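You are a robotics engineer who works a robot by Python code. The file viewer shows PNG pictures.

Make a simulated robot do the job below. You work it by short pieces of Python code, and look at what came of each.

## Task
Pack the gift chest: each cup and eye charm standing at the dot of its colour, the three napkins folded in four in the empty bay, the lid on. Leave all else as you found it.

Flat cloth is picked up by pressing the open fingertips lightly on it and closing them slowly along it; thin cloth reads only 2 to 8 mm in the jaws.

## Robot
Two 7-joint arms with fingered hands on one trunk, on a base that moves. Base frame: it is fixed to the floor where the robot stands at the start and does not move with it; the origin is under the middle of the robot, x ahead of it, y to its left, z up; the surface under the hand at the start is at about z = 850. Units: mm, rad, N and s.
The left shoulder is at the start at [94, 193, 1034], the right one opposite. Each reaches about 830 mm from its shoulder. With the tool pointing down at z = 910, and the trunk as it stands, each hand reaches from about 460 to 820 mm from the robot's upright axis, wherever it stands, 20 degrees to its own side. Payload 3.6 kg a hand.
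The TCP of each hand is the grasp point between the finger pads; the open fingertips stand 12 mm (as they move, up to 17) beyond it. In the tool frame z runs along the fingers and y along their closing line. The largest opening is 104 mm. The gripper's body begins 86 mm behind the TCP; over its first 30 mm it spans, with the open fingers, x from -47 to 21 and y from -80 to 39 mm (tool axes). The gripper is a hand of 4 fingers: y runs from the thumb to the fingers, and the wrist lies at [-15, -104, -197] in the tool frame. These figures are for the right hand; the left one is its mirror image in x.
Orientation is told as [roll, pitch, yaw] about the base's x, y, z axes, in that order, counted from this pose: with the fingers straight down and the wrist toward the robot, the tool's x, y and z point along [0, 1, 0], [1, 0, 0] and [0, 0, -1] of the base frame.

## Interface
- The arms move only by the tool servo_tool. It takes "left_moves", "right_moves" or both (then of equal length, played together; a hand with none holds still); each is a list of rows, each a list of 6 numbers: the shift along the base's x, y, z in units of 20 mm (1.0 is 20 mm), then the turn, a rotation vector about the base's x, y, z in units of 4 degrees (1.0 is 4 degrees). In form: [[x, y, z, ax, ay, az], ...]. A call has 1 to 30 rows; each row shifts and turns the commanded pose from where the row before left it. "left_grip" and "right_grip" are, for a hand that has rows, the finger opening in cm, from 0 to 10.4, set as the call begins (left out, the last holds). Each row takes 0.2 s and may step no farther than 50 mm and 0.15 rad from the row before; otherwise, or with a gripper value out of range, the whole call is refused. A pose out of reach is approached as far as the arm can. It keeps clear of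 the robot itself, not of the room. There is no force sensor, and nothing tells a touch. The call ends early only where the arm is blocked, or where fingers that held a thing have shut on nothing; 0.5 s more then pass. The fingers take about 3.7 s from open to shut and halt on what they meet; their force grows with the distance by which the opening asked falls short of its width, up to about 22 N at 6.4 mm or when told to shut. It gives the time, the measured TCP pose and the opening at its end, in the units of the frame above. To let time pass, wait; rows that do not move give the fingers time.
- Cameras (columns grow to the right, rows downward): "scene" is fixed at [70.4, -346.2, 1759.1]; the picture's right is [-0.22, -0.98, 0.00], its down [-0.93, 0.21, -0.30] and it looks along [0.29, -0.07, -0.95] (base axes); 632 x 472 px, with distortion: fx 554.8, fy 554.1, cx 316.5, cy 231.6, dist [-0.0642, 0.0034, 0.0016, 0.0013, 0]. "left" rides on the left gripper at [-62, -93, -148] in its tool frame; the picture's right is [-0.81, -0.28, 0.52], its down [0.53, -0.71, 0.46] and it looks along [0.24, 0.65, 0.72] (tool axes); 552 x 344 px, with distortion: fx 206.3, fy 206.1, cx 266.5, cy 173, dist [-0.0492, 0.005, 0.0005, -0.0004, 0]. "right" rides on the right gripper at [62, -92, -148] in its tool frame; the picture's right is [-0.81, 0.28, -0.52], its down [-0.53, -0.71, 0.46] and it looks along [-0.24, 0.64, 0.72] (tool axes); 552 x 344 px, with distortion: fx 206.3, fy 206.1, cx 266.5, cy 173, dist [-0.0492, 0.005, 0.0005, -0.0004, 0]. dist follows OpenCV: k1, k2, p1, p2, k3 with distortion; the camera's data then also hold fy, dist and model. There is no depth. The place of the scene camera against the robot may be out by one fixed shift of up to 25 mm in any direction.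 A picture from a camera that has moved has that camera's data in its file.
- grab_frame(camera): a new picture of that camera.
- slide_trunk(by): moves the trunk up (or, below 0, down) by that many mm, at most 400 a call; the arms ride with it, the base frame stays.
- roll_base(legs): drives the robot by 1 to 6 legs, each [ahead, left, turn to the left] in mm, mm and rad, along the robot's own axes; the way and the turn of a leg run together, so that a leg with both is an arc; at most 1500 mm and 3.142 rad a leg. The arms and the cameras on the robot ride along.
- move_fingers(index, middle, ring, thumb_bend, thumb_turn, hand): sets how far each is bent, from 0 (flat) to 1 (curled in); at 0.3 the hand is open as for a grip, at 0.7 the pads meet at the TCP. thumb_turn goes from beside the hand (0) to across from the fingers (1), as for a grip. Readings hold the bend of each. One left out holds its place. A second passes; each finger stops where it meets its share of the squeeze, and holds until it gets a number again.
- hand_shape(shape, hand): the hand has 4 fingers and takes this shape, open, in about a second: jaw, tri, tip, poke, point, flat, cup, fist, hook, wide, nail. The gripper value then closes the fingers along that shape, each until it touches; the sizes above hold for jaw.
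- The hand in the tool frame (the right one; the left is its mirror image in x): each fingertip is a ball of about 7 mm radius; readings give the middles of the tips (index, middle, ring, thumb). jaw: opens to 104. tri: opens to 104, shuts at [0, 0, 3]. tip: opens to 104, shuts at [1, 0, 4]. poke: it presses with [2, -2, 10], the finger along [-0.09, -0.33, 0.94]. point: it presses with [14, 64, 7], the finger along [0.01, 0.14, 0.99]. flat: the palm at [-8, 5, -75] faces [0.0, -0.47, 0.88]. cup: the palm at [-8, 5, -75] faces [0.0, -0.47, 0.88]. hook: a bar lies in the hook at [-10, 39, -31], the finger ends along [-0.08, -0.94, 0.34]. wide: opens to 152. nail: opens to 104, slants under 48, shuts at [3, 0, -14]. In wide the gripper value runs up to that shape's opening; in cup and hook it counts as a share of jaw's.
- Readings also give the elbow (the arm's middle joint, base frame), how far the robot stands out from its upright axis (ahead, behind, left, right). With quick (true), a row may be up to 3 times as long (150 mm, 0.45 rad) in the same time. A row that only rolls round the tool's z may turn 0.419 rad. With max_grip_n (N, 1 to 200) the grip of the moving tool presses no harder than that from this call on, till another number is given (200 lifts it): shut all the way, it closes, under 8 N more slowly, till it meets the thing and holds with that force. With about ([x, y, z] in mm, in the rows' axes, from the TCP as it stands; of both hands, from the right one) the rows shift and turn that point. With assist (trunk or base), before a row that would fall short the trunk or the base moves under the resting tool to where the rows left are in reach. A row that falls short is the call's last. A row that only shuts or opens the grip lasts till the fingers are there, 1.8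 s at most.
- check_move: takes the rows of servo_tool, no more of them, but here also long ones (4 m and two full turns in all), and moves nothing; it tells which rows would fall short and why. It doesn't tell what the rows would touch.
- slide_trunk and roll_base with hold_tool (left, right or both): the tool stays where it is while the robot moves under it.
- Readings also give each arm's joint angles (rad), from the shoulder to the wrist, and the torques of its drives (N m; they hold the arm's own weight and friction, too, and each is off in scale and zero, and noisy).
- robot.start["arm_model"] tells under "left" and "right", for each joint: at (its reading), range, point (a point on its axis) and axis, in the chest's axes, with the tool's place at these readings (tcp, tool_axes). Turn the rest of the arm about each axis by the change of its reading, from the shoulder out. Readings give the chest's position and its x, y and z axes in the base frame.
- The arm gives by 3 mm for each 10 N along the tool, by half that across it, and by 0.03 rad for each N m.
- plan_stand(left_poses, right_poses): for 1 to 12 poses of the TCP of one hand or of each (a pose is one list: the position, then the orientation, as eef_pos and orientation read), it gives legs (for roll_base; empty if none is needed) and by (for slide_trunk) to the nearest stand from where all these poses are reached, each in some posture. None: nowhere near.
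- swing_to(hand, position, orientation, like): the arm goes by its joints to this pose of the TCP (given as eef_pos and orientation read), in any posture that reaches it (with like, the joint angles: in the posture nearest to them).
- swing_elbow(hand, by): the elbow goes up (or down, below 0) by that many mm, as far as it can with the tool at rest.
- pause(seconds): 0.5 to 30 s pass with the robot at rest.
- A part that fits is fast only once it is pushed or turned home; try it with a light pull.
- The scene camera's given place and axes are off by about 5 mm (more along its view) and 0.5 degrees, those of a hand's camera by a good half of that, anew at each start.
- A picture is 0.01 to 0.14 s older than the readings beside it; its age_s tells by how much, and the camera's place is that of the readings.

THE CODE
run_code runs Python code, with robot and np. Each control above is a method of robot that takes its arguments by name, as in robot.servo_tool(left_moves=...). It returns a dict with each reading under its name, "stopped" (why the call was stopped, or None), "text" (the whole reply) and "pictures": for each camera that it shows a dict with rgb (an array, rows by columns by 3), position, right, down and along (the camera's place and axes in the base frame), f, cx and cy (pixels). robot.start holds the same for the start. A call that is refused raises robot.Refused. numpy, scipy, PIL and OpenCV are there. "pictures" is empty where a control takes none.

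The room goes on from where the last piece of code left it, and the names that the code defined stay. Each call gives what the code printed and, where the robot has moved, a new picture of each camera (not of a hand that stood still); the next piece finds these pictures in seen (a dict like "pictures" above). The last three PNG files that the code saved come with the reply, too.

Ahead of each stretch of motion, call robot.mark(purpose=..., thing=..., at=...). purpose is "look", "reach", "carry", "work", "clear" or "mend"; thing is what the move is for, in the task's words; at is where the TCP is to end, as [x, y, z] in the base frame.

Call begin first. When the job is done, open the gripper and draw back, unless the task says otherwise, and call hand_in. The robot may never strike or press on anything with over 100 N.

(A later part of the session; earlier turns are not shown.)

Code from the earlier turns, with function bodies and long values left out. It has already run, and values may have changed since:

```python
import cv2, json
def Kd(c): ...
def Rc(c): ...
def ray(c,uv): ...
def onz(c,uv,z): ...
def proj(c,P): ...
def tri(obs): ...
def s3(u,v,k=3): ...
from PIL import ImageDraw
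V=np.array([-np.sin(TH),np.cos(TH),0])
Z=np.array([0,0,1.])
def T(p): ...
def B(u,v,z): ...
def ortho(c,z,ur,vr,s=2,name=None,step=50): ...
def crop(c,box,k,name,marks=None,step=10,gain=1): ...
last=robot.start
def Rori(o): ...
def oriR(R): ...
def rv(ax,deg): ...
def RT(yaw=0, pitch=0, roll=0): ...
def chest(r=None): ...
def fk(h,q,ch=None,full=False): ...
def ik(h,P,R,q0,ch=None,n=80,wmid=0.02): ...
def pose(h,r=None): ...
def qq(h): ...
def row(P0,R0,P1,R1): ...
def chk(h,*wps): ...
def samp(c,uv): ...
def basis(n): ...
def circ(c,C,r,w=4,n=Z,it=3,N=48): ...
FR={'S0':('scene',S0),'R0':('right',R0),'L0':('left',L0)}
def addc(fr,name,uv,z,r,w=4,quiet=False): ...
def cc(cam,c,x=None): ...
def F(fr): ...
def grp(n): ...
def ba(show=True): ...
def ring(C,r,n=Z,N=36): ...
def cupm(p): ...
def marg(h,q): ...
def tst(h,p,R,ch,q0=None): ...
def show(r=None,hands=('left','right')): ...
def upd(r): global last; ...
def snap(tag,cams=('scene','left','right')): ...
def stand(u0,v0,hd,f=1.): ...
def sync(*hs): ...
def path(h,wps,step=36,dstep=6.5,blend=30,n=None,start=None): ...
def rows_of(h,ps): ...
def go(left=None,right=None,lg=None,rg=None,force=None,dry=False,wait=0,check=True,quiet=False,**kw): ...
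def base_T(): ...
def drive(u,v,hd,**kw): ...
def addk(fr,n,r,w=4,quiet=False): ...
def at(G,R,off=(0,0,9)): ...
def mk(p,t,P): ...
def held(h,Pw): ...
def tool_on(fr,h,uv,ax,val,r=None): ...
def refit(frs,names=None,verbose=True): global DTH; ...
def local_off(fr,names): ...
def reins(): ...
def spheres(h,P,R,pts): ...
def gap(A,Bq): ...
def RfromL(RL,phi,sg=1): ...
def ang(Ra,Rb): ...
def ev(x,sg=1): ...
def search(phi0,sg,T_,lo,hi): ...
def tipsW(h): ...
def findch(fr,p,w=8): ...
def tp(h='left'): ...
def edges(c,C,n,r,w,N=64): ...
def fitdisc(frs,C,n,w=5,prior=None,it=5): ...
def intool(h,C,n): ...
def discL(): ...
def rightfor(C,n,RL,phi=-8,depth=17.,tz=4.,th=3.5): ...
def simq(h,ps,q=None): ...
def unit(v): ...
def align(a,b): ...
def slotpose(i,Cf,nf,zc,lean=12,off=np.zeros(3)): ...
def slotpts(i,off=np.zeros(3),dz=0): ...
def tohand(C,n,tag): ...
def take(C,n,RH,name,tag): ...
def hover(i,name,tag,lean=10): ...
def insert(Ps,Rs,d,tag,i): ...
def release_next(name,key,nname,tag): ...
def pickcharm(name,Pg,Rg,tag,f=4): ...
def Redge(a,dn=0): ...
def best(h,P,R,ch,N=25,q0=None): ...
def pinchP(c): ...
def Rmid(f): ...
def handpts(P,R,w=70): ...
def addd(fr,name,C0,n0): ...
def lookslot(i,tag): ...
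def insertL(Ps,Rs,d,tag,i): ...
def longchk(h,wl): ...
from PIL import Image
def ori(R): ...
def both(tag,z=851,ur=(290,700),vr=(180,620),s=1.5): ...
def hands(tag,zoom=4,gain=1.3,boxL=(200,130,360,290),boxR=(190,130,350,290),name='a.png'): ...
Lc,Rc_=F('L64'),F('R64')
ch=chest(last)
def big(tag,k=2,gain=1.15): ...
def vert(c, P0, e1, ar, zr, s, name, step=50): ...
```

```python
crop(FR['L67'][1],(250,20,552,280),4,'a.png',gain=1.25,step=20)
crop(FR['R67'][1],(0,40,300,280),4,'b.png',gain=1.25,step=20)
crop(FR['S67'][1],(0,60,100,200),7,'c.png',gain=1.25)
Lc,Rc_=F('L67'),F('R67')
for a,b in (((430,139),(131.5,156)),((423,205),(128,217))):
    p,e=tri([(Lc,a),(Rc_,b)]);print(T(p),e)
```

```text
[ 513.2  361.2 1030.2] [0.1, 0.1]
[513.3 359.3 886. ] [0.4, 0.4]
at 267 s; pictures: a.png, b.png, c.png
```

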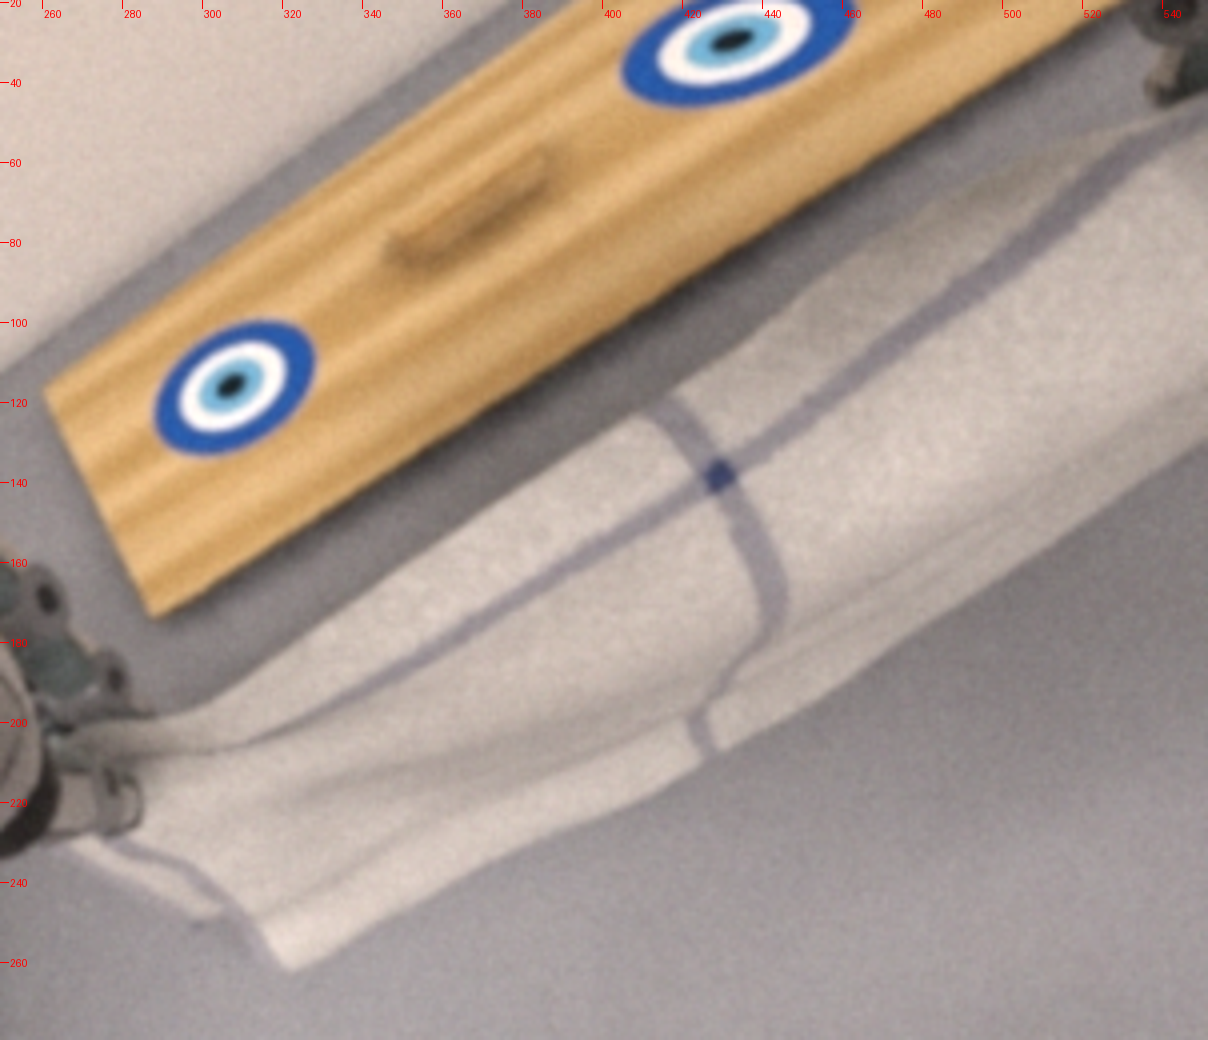

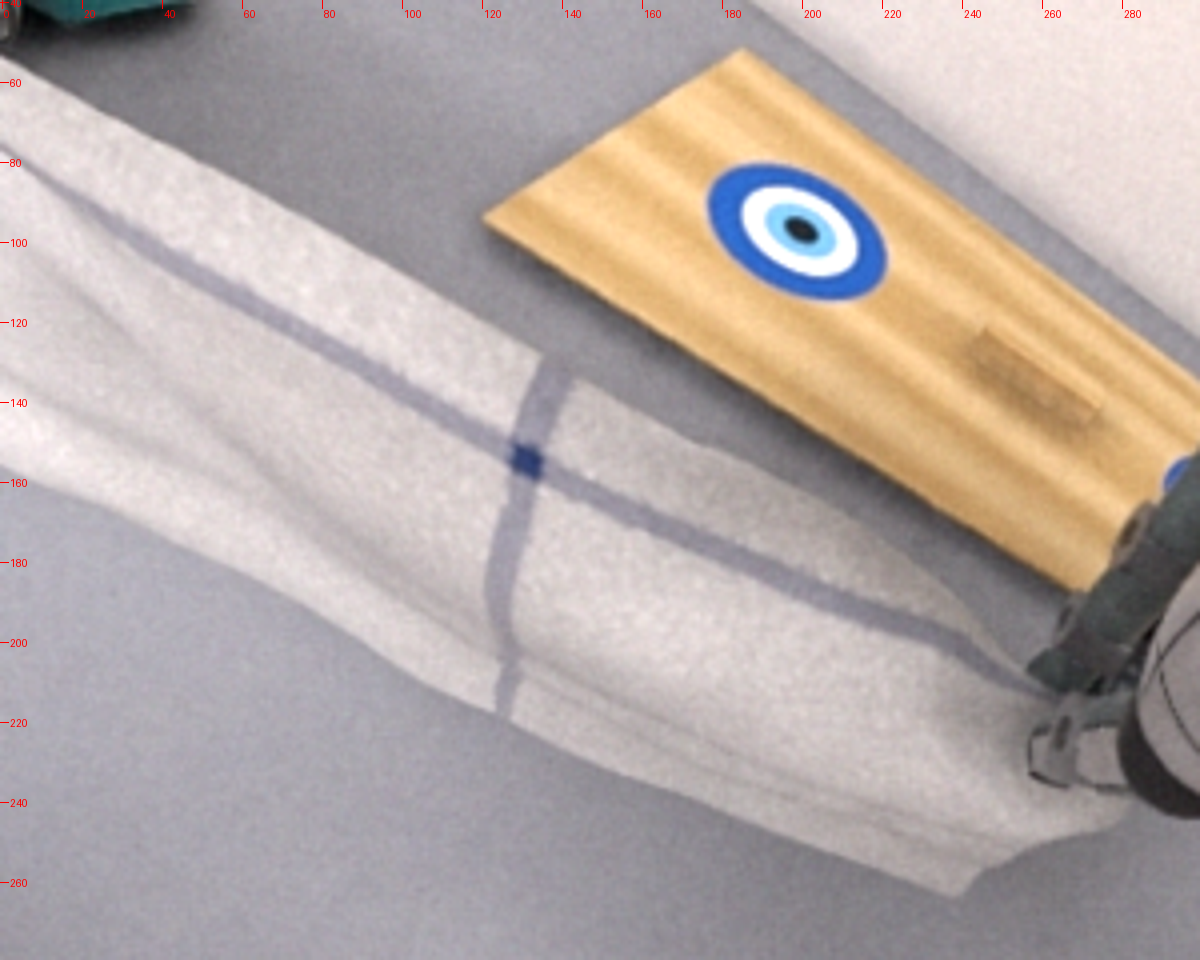

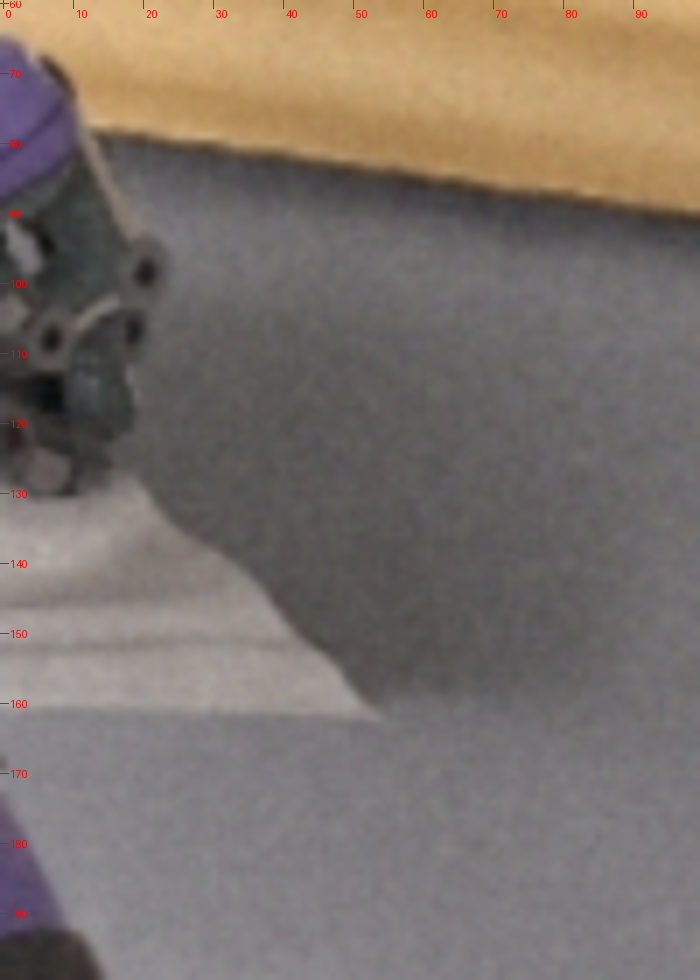

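```python
mk('work','white napkin',B(528,497,872))
def two(f,**kw):
    return go(left=f('left'),right=f('right'),**kw)
vv={'left':497,'right':246}
two(lambda h:[(B(400,vv[h],1032),RT(0),30),(B(372,vv[h],1012),RT(0),16),(B(378,vv[h],992),RT(0),14),(B(450,vv[h],925),RT(0),18),(B(505,vv[h],882),RT(0),16),(B(528,vv[h],872),RT(0),12)],blend=20)
snap('68');both('68',z=855,ur=(300,600),vr=(190,590),s=2.5)
```

```text
left T [527.9 495.9 872.7] err [-0.1 -1.1  0.7] [-0.2 -0.1  0. ] w 0.0 t 272.4
right T [528.5 246.  871.8] err [ 0.5  0.  -0.2] [-0.3  0.  -0.1] w 0.0 t 272.4
at 272 s; pictures: scene, right, left, a.png, b.png
```

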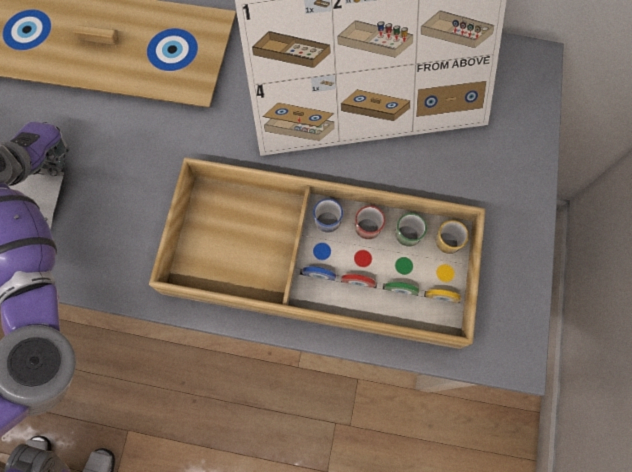

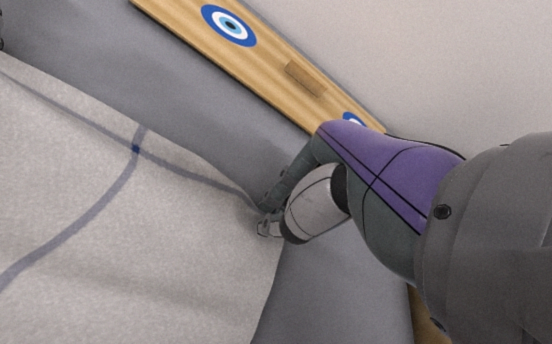

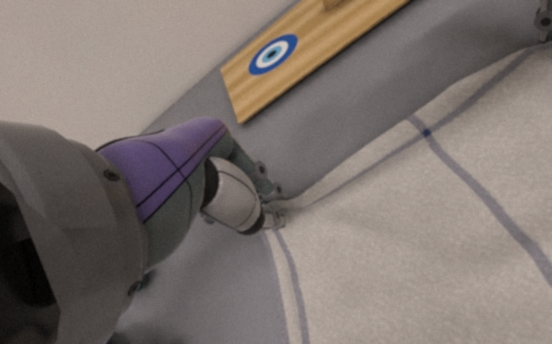

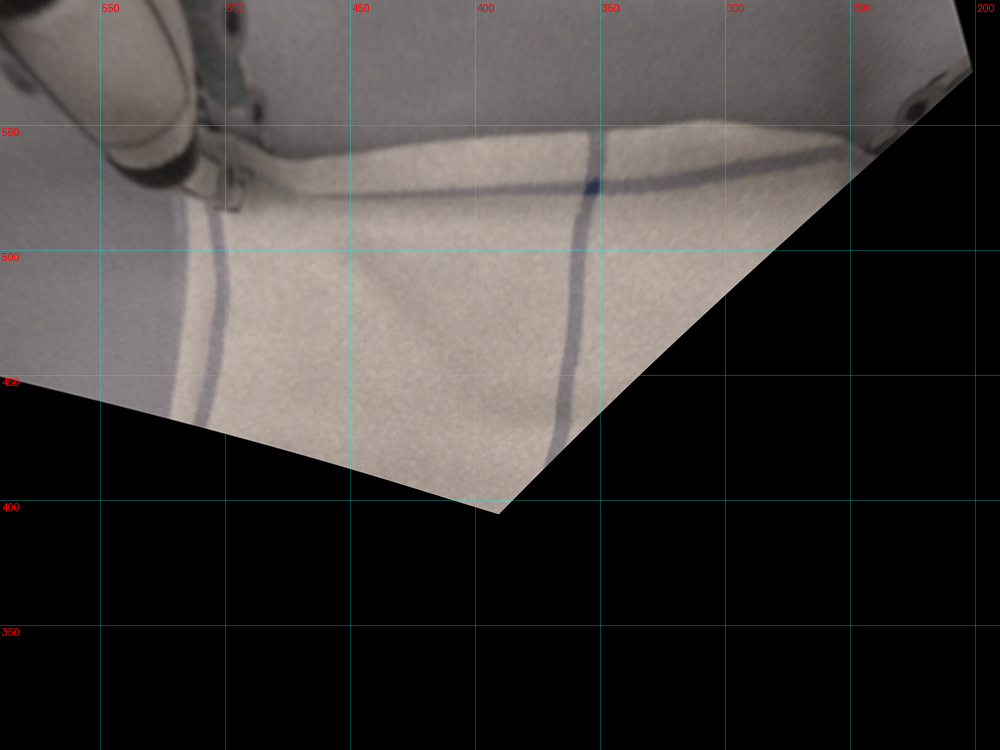

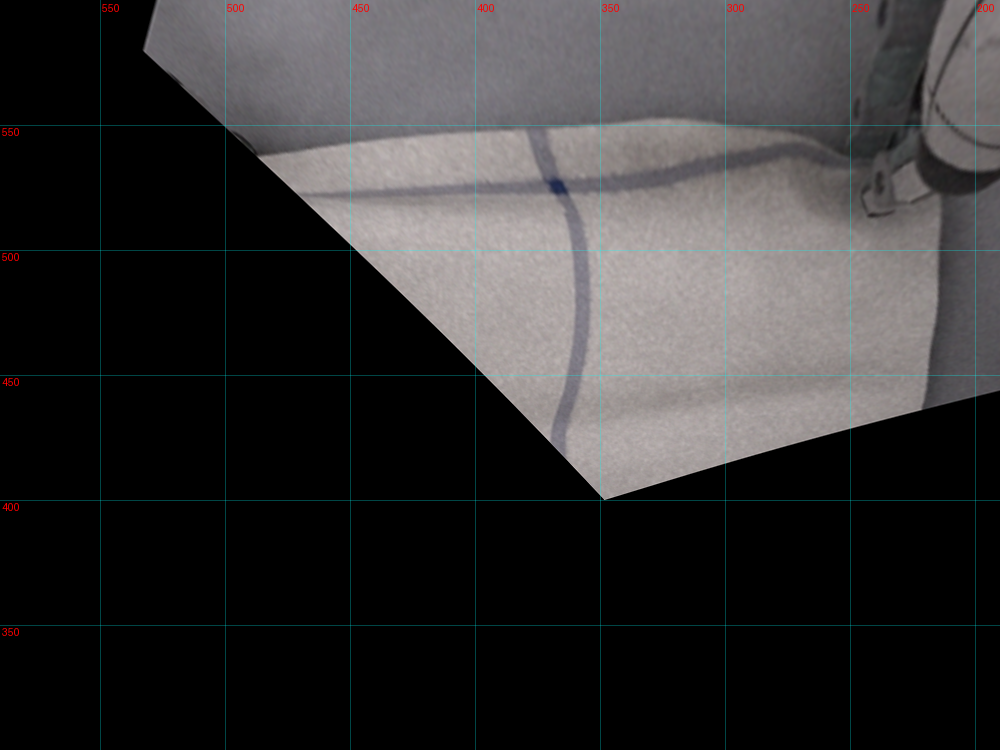

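```python
mk('clear','white napkin',B(440,470,950))
two(lambda h:[(B(540,vv[h],874),RT(0))],lg=26,rg=26,n=4,wait=1)
mk('reach','white napkin',B(400,365,862))
go(left=[(B(538,497,915),RT(0)),(B(440,470,950),RT(-30))],right=[(B(540,246,915),RT(0)),(B(490,265,955),RT(30))],lg=50,rg=50)
snap('69');both('69',z=855,ur=(300,600),vr=(190,590),s=2.5)
```

```text
left T [539.7 496.9 874.1] err [-0.3 -0.1  0.1] [-0.2 -0.1  0. ] w 25.8 t 273.5
right T [540.1 246.  874. ] err [0.1 0.  0. ] [-0.4 -0.1 -0.1] w 27.6 t 273.5
left T [439.8 469.1 950.5] err [-0.2 -0.9  0.5] [-0.  -0.3 -0.1] w 48.5 t 275.3
right T [490.1 264.5 955.1] err [ 0.1 -0.5  0.1] [-0.5 -0.3 -0. ] w 50.1 t 275.3
at 275 s; pictures: scene, right, left, a.png, b.png
```

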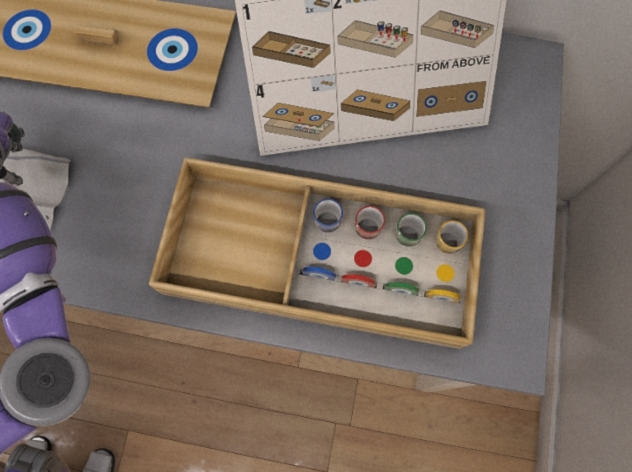

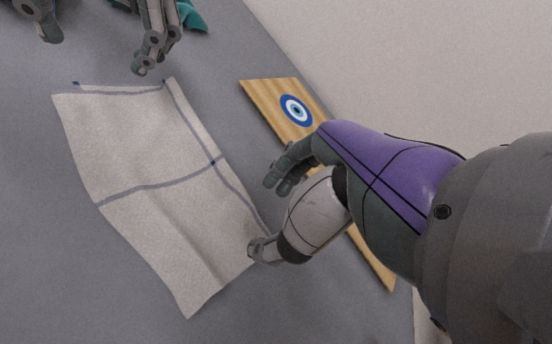

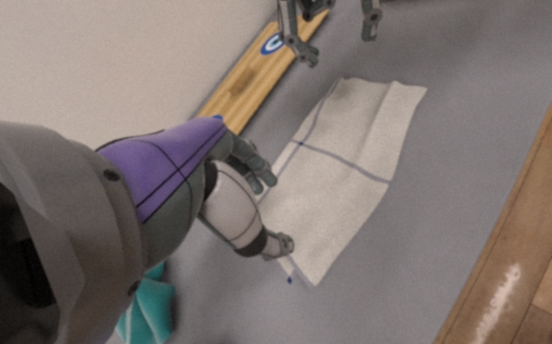

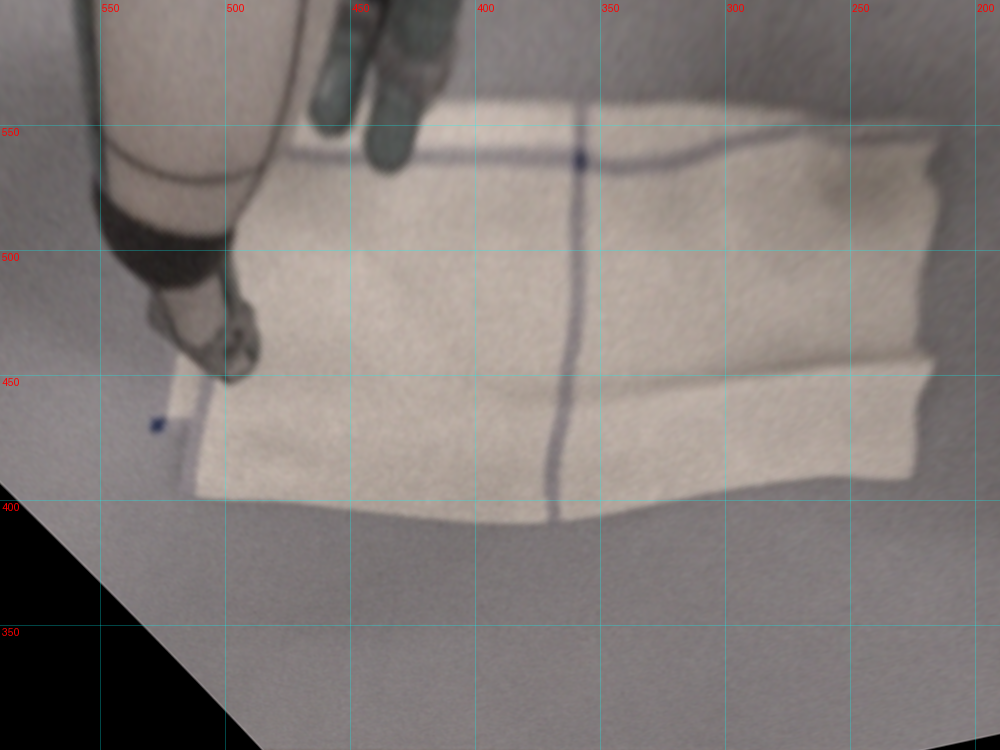

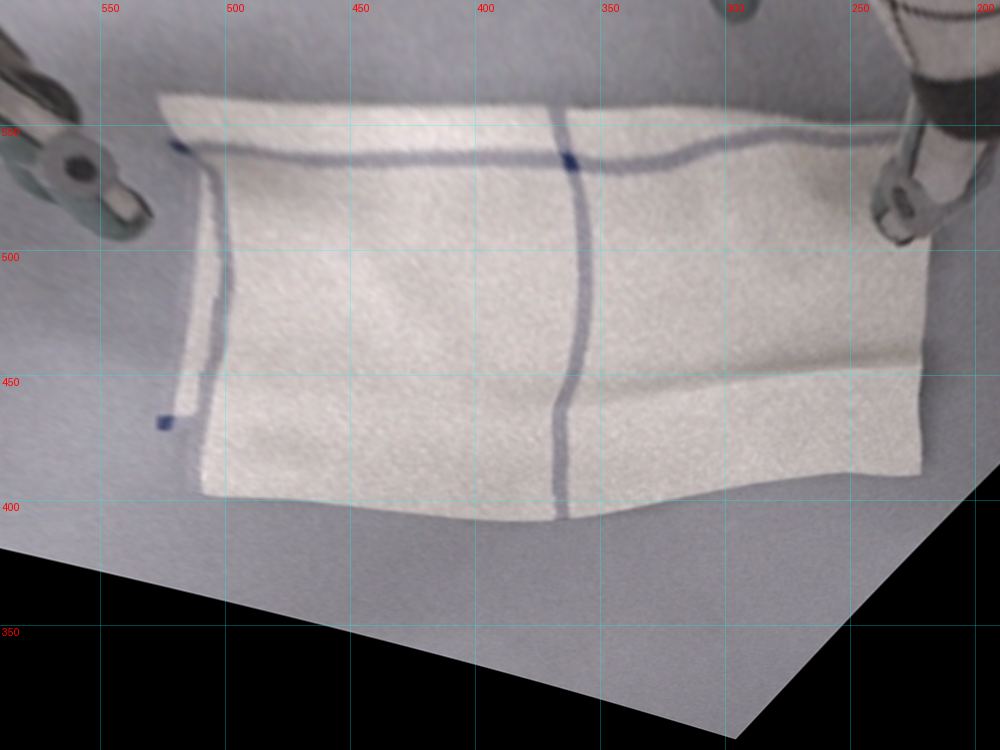

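```python
wl=[(B(440,400,930),RT(-70)),(B(443,373,895),RT(-86)),(B(443,373,861),RT(-86),14)]
wr=[(B(530,335,935),RT(68)),(B(537,368,895),RT(86)),(B(537,368,861),RT(86),14)]
go(left=wl,right=wr,dry=True)
for x in simq('right',path('right',wr))[::3]: print(x)
for x in simq('left',path('left',wl))[::3]: print(x)
for bv in (-100,-50,0):
  ch=stand(-100,bv,0)
  print(bv,[tst(h,B(*P),RT(y),ch,q0) for h,P,y,q0 in (('left',(425,-30,1090),-86,[1.6,.6,-1,1.4,.7,-.5,1]),('left',(425,-165,885),-86,[1.6,.6,-1,1.4,.7,-.5,1]),('right',(519,-30,1090),86,[1.6,.6,-1,1.4,.7,-.5,1]),('right',(519,-165,885),86,[1.6,.6,-1,1.4,.7,-.5,1]))])
```

```text
13 rows: right hand would fall short: row 10, 11, 13 (row 10: the arm is stretched; short by 6.0 mm and 0.035 rad; the last pose is in reach with the trunk moved by -50.0 mm; with assist the robot looks for a place from which the rows are in reach)
left fingertips at the last pose, as now bent (base frame): [[536.0, 140.0, 857.0], [552.0, 133.0, 857.0], [580.0, 165.0, 916.0], [565.0, 197.0, 858.0]]
right fingertips at the last pose, as now bent (base frame): [[646.0, 157.0, 857.0], [661.0, 149.0, 857.0], [658.0, 107.0, 916.0], [624.0, 95.0, 857.0]]
([1.51, 0.72, -1.03, 1.57, 1.1, -1.12, 0.17], np.float64(0.0), [184.0, 31.0, 1107.0])
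([1.55, 0.58, -1.03, 1.31, 1.32, -1.11, -0.3], np.float64(0.0), [209.0, 69.0, 1107.0])
([1.61, 0.37, -1.01, 0.93, 1.5, -1.21, -0.83], np.float64(0.0), [238.0, 132.0, 1114.0])
([1.73, 0.02, -0.95, 0.21, 1.57, -1.31, -1.46], np.float64(4.0), [257.0, 237.0, 1145.0])
([1.65, 0.06, -0.93, 0.3, 1.53, -1.27, -1.44], np.float64(11.7), [252.0, 226.0, 1122.0])
([1.46, 0.58, -1.05, 1.76, 0.9, -1.24, 0.42], np.float64(0.0), [183.0, 754.0, 1082.0])
([1.49, 0.51, -1.09, 1.62, 1.11, -1.15, 0.04], np.float64(0.0), [196.0, 736.0, 1086.0])
([1.52, 0.4, -1.11, 1.43, 1.33, -1.15, -0.39], np.float64(0.0), [211.0, 703.0, 1087.0])
([1.52, 0.25, -1.11, 1.15, 1.48, -1.19, -0.83], np.float64(0.0), [222.0, 656.0, 1080.0])
([1.47, 0.22, -1.11, 1.09, 1.46, -1.16, -0.89], np.float64(0.0), [217.0, 649.0, 1067.0])
-100 ['ok 0.57/j6 q4=1.51 ez1183', 'ok 0.69/j2 q4=1.31 ez1083', 'ok 0.38/j2 q4=0.60 ez1220', 'ok 0.68/j2 q4=0.75 ez1103']
-50 ['ok 0.61/j6 q4=1.48 ez1185', 'ok 0.55/j2 q4=1.19 ez1086', 'ok 0.52/j6 q4=0.76 ez1210', 'ok 0.66/j6 q4=0.75 ez1103']
0 ['ok 0.64/j6 q4=1.43 ez1188', 'ok 0.39/j2 q4=1.03 ez1091', 'ok 0.48/j6 q4=0.83 ez1205', 'ok 0.61/j6 q4=0.69 ez1108']
at 275 s; pictures: scene
```

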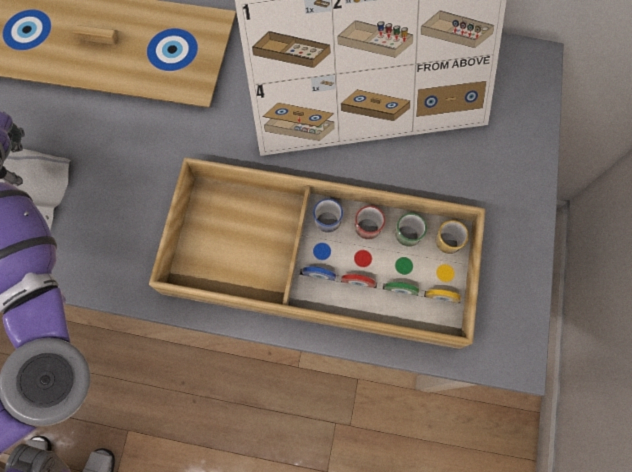

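```python
mk('reach','white napkin',B(537,368,861))
drive(-66,400,0)
wl=[(B(450,400,930),RT(-70)),(B(443,373,895),RT(-86)),(B(443,373,860.5),RT(-86),14)]
wr=[(B(537,335,935),RT(68)),(B(537,368,895),RT(86)),(B(537,368,860.5),RT(86),14)]
go(left=wl,right=wr)
show();snap('70');hands('70',name='c.png');both('70',z=855,ur=(350,600),vr=(200,560),s=2.5)
```

```text
base (array([-65.6, 402.6]), np.float64(-0.2631569389030001)) None
left T [442.2 373.2 862.8] err [-0.8  0.2  2.3] [-0.4 -0.2 -0.2] w 48.8 t 279.6
right T [535.9 368.4 862.3] err [-1.1  0.4  1.8] [ 0.1 -0.1 -0. ] w 50.1 t 279.6
t 279.6 stopped None
left T [442.2 373.2 862.8] rpyT [  0.3  -0.3 -86.2] w 48.8 tri q [1.388, 0.394, -1.126, 1.438, 1.386, -1.127, -0.686] elbT [ 250.   688.9 1051. ]
   bend [0.51, 0.51, 0.95, 0.51, 1.0] tips [[-8.2, 31.6, 4.2], [9.1, 32.2, 4.9], [24.9, -7.0, -54.7], [0.4, -32.4, 2.2]]
right T [535.9 368.4 862.3] rpyT [ 0.  -0.1 86. ] w 50.1 tri q [1.517, 0.26, -1.033, 0.857, 1.546, -1.23, -1.133] elbT [ 277.6  151.7 1082. ]
   bend [0.51, 0.51, 0.95, 0.51, 1.0] tips [[8.7, 31.8, 3.7], [-8.4, 32.6, 3.9], [-24.7, -7.7, -55.8], [-0.5, -32.7, 3.3]]
at 280 s; pictures: scene, right, left, c.png, a.png, b.png
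```

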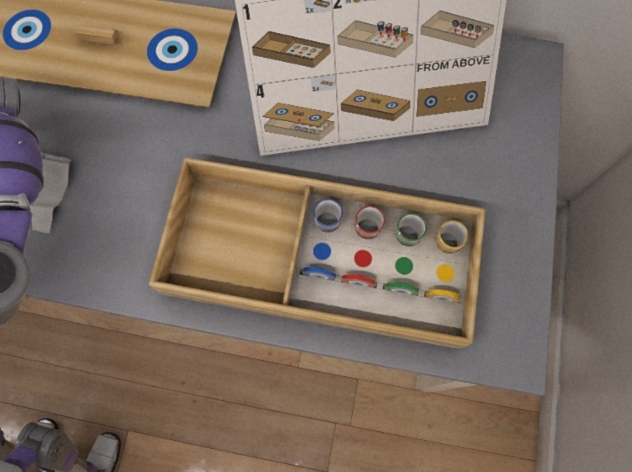

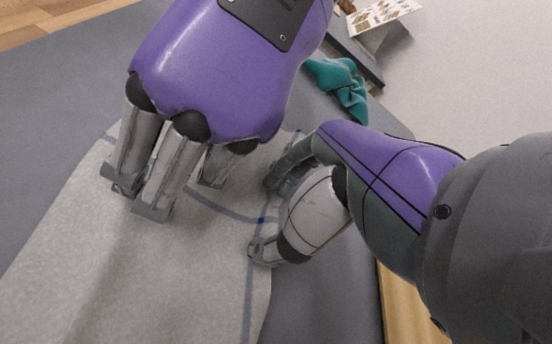

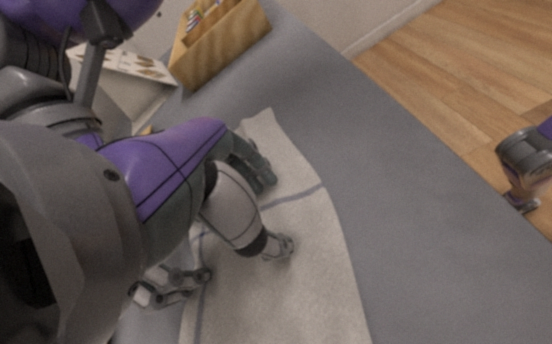

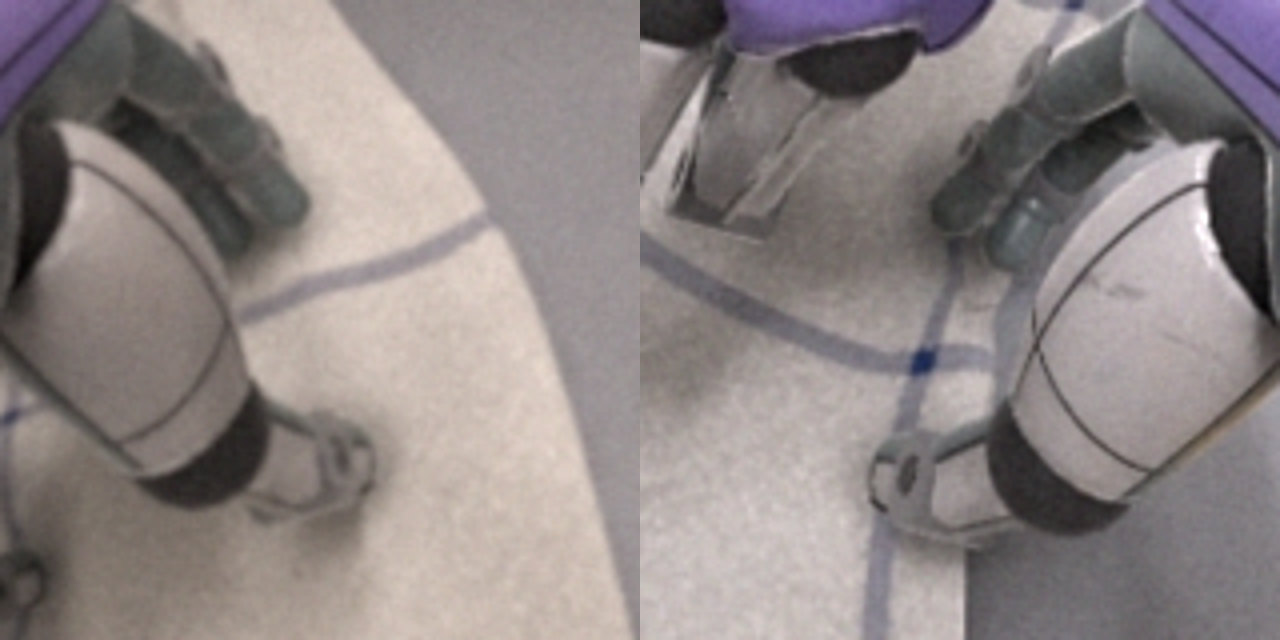

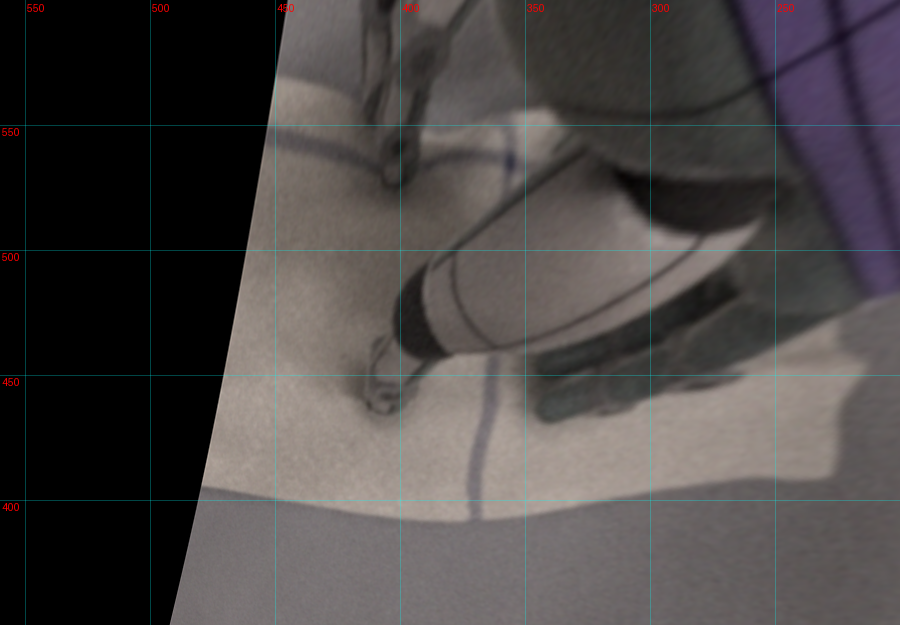

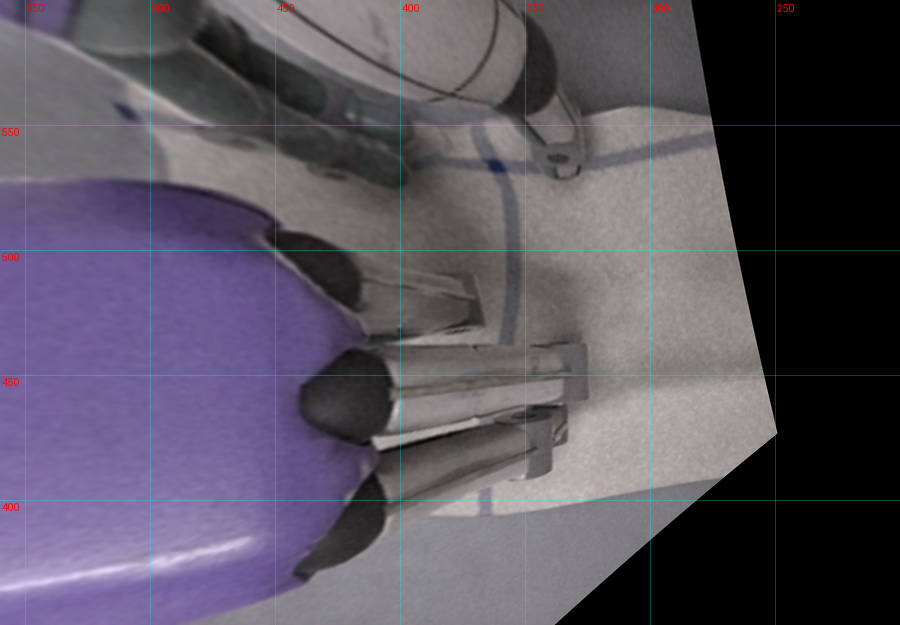

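```python
mk('work','white napkin',B(537,368,900))
go(left=[],right=[],lg=0,rg=0,force=18,wait=9)
show();snap('71')
go(left=[(B(444,373,905),RT(-86))],right=[(B(535,368,905),RT(86))],step=14)
show();snap('72');hands('71',name='c.png');big('72')
```

```text
left T [441.9 373.1 862.7] err [-1.1  0.1  2.2] [-0.3 -0.2 -0.2] w 0.0 t 284.6
right T [536.2 368.4 863.9] err [-0.8  0.4  3.4] [ 0.  -0.2 -0.1] w 0.0 t 284.6
t 284.6 stopped None
left T [441.9 373.1 862.7] rpyT [  0.3  -0.2 -86.2] w 0.0 tri q [1.388, 0.394, -1.127, 1.44, 1.384, -1.127, -0.682] elbT [ 250.   688.9 1051. ]
   bend [0.71, 0.71, 1.0, 0.69, 1.0] tips [[-10.4, -2.8, 3.8], [10.8, 3.0, 3.4], [24.9, -4.4, -65.4], [2.8, -8.9, 2.9]]
right T [536.2 368.4 863.9] rpyT [-0.1 -0.1 85.9] w 0.0 tri q [1.52, 0.26, -1.035, 0.86, 1.545, -1.232, -1.127] elbT [ 277.5  151.8 1083. ]
   bend [0.7, 0.71, 1.0, 0.69, 1.0] tips [[9.6, 2.2, 4.8], [-9.4, -0.4, 3.3], [-24.4, -3.2, -66.2], [2.4, -10.1, 2.5]]
left T [442.6 373.5 905.8] err [-1.4  0.5  0.8] [-0.3 -0.1 -0.2] w 0.0 t 286.0
right T [534.9 368.  905.9] err [-0.1  0.   0.9] [ 0.   0.  -0.1] w 0.0 t 286.0
t 286.0 stopped None
left T [442.6 373.5 905.8] rpyT [  0.2  -0.2 -86.2] w 0.0 tri q [1.463, 0.415, -1.119, 1.504, 1.421, -1.183, -0.611] elbT [ 259.3  695.1 1071. ]
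   bend [0.71, 0.71, 1.0, 0.69, 1.0] tips [[-10.4, -2.8, 3.8], [10.8, 3.0, 3.4], [24.9, -4.4, -65.4], [3.1, -7.8, 2.5]]
right T [534.9 368.  905.9] rpyT [ 0.   0.  85.9] w 0.0 tri q [1.578, 0.309, -1.054, 0.97, 1.574, -1.274, -1.028] elbT [ 281.7  137.2 1099. ]
   bend [0.7, 0.72, 1.0, 0.7, 1.0] tips [[9.6, 2.2, 4.8], [-9.4, -0.4, 3.3], [-24.4, -3.2, -66.2], [2.5, -9.1, 3.0]]
at 286 s; pictures: scene, right, left, c.png, a.png, b.png
```

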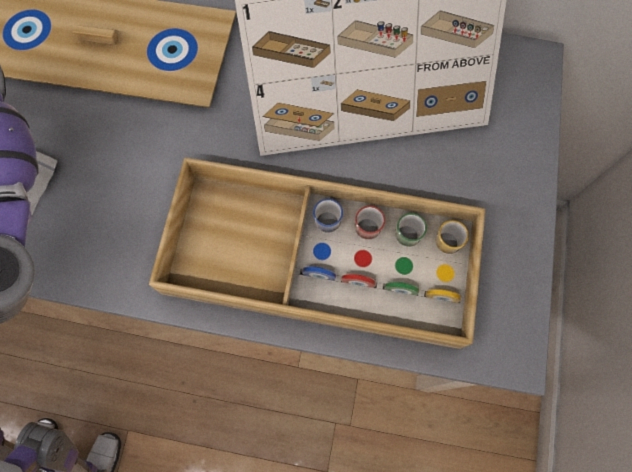

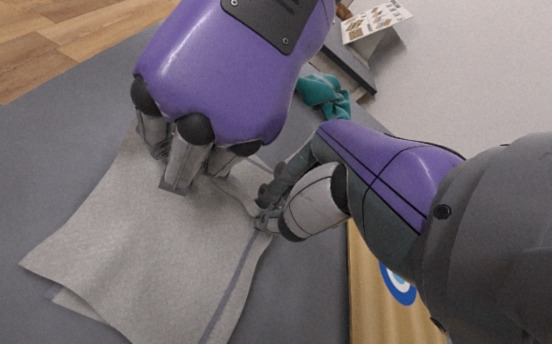

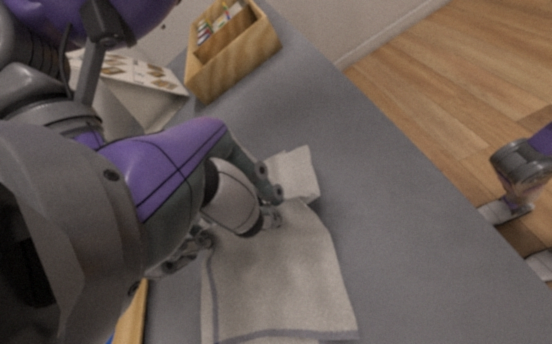

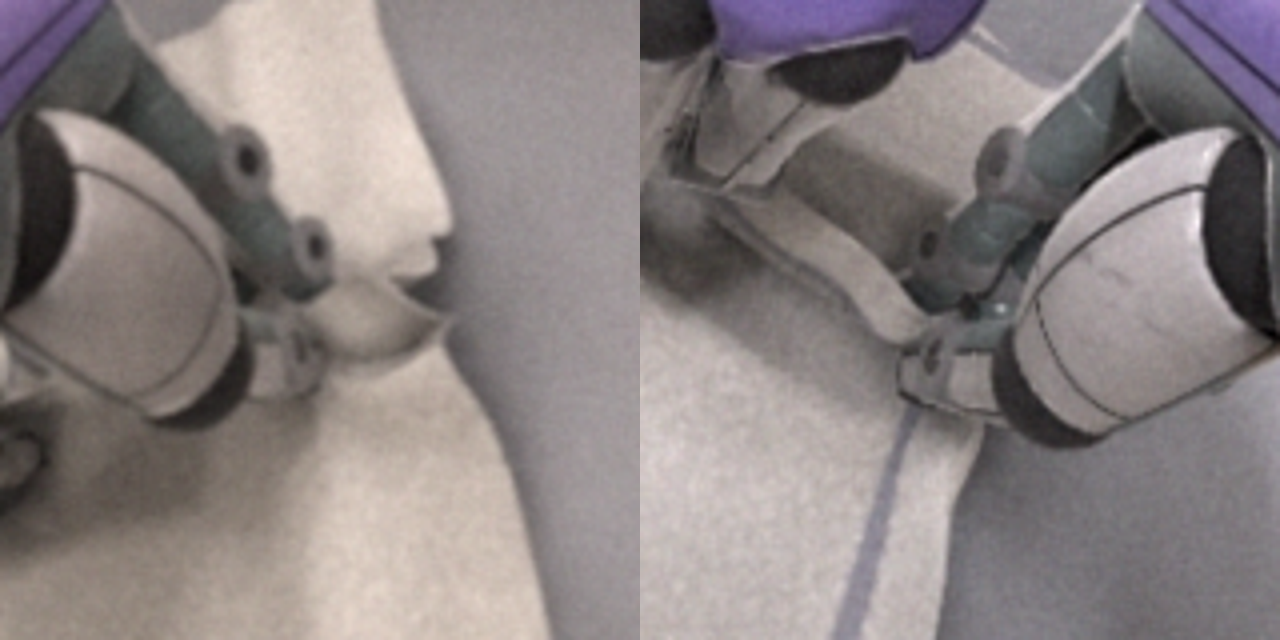

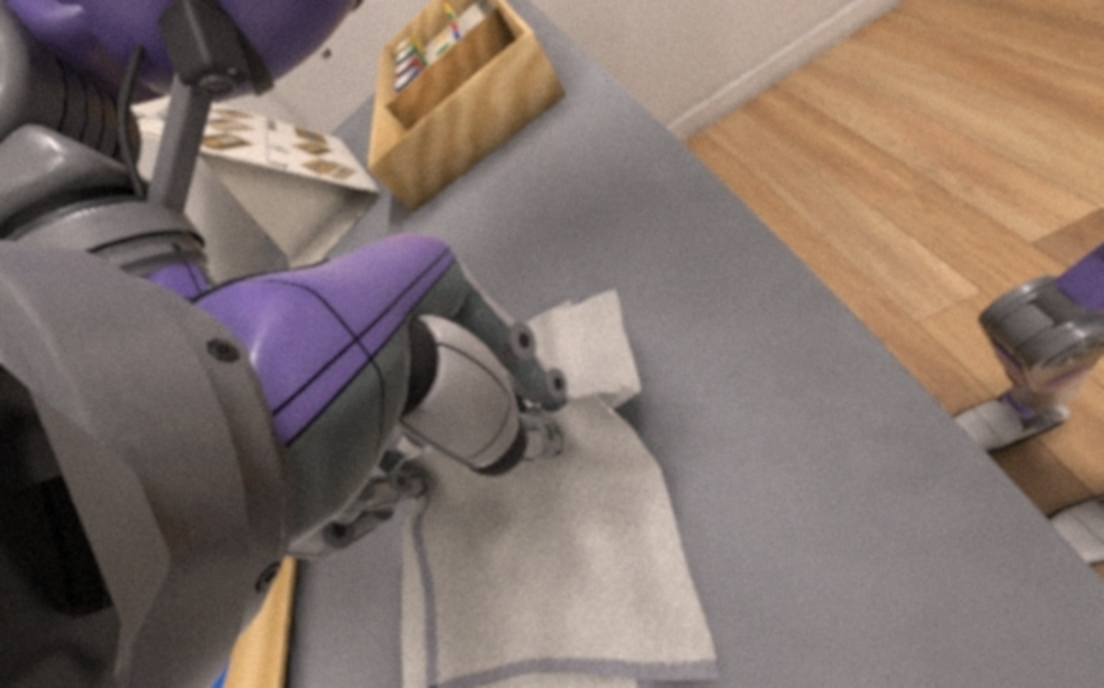

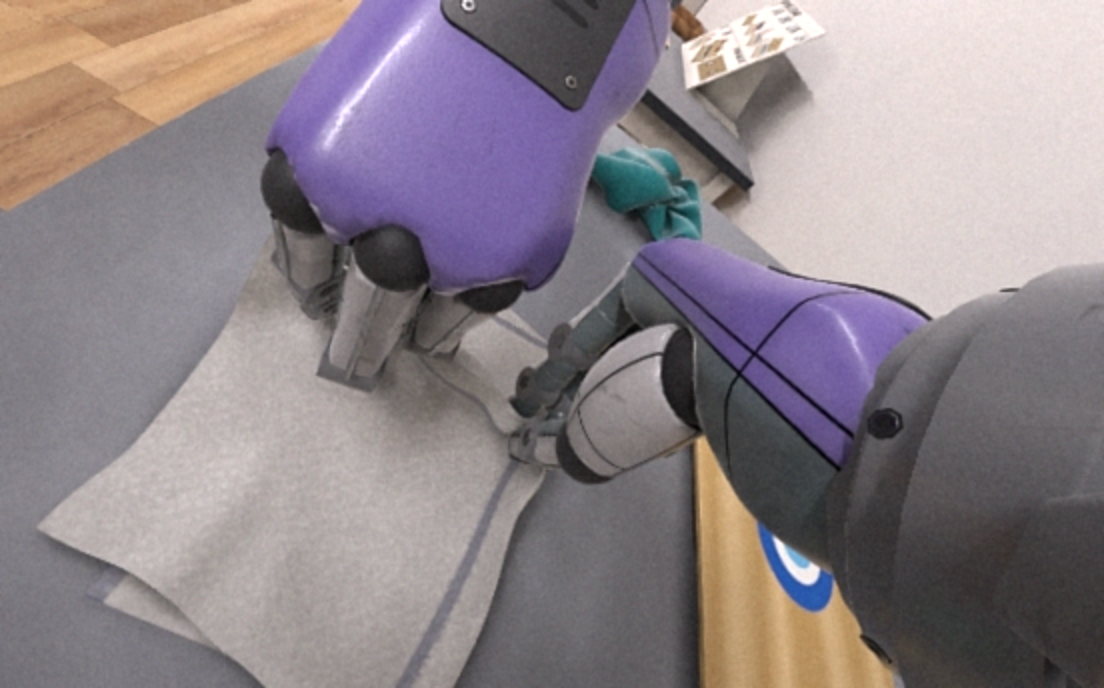

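```python
both('72',z=853,ur=(350,600),vr=(200,560),s=2.5)
print(T(onz(F('R72'),(45,297),852)),T(onz(F('R72'),(20,263),855)),T(onz(F('L72'),(357,333),855)))
```

```text
[419.4 266.1 852. ] [395.5 278.9 855. ] [422.3 476.  855. ]
at 286 s; pictures: a.png, b.png
```

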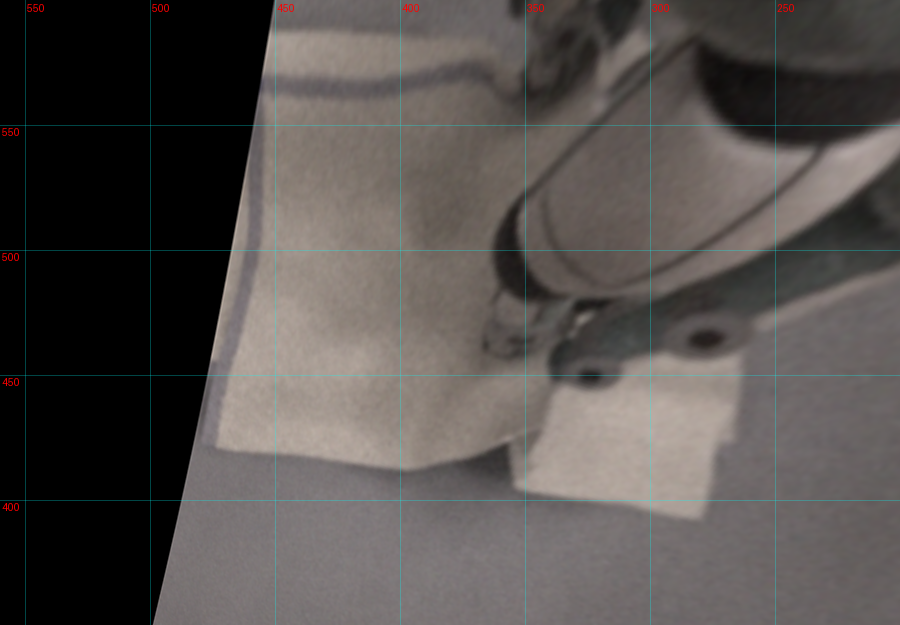

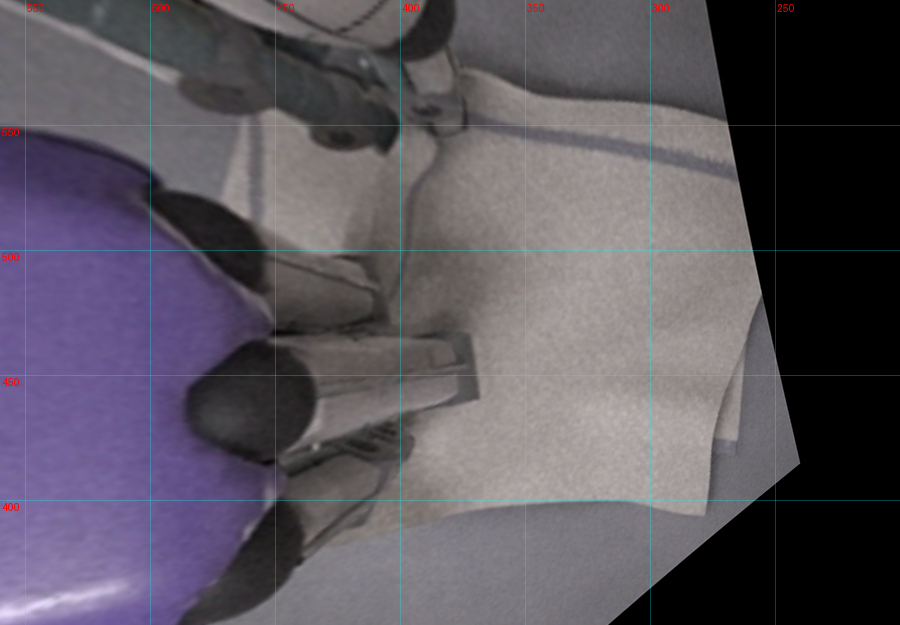

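```python
mk('carry','white napkin',B(520,368,1085))
go(left=[(B(440,373,1000),RT(-86)),(B(425,373,1085),RT(-86))],right=[(B(533,368,1000),RT(86)),(B(518,368,1085),RT(86))],step=24,wait=2)
show();snap('73');big('73')
```

```text
left T [ 424.1  373.2 1086. ] err [-0.9  0.2  1. ] [-0.3 -0.1 -0.2] w 0.0 t 288.3
right T [ 517.   368.3 1085.9] err [-1.   0.3  0.9] [ 0.1 -0.1 -0.1] w 0.0 t 288.3
t 288.3 stopped None
left T [ 424.1  373.2 1086. ] rpyT [  0.2  -0.2 -86.2] w 0.0 tri q [1.751, 0.412, -0.986, 1.63, 1.588, -1.45, -0.361] elbT [ 288.4  695.8 1154. ]
   bend [0.71, 0.71, 1.0, 0.69, 1.0] tips [[-10.4, -2.8, 3.8], [10.8, 3.0, 3.4], [24.9, -4.4, -65.4], [3.1, -7.8, 2.5]]
right T [ 517.   368.3 1085.9] rpyT [ 0.  -0.1 85.9] w 0.0 tri q [1.833, 0.363, -0.976, 1.152, 1.651, -1.522, -0.752] elbT [ 295.9  119.3 1178. ]
   bend [0.7, 0.72, 1.0, 0.7, 1.0] tips [[9.6, 2.2, 4.8], [-9.4, -0.4, 3.3], [-24.4, -3.2, -66.2], [2.5, -9.1, 3.0]]
at 289 s; pictures: scene, right, left, a.png, b.png
```

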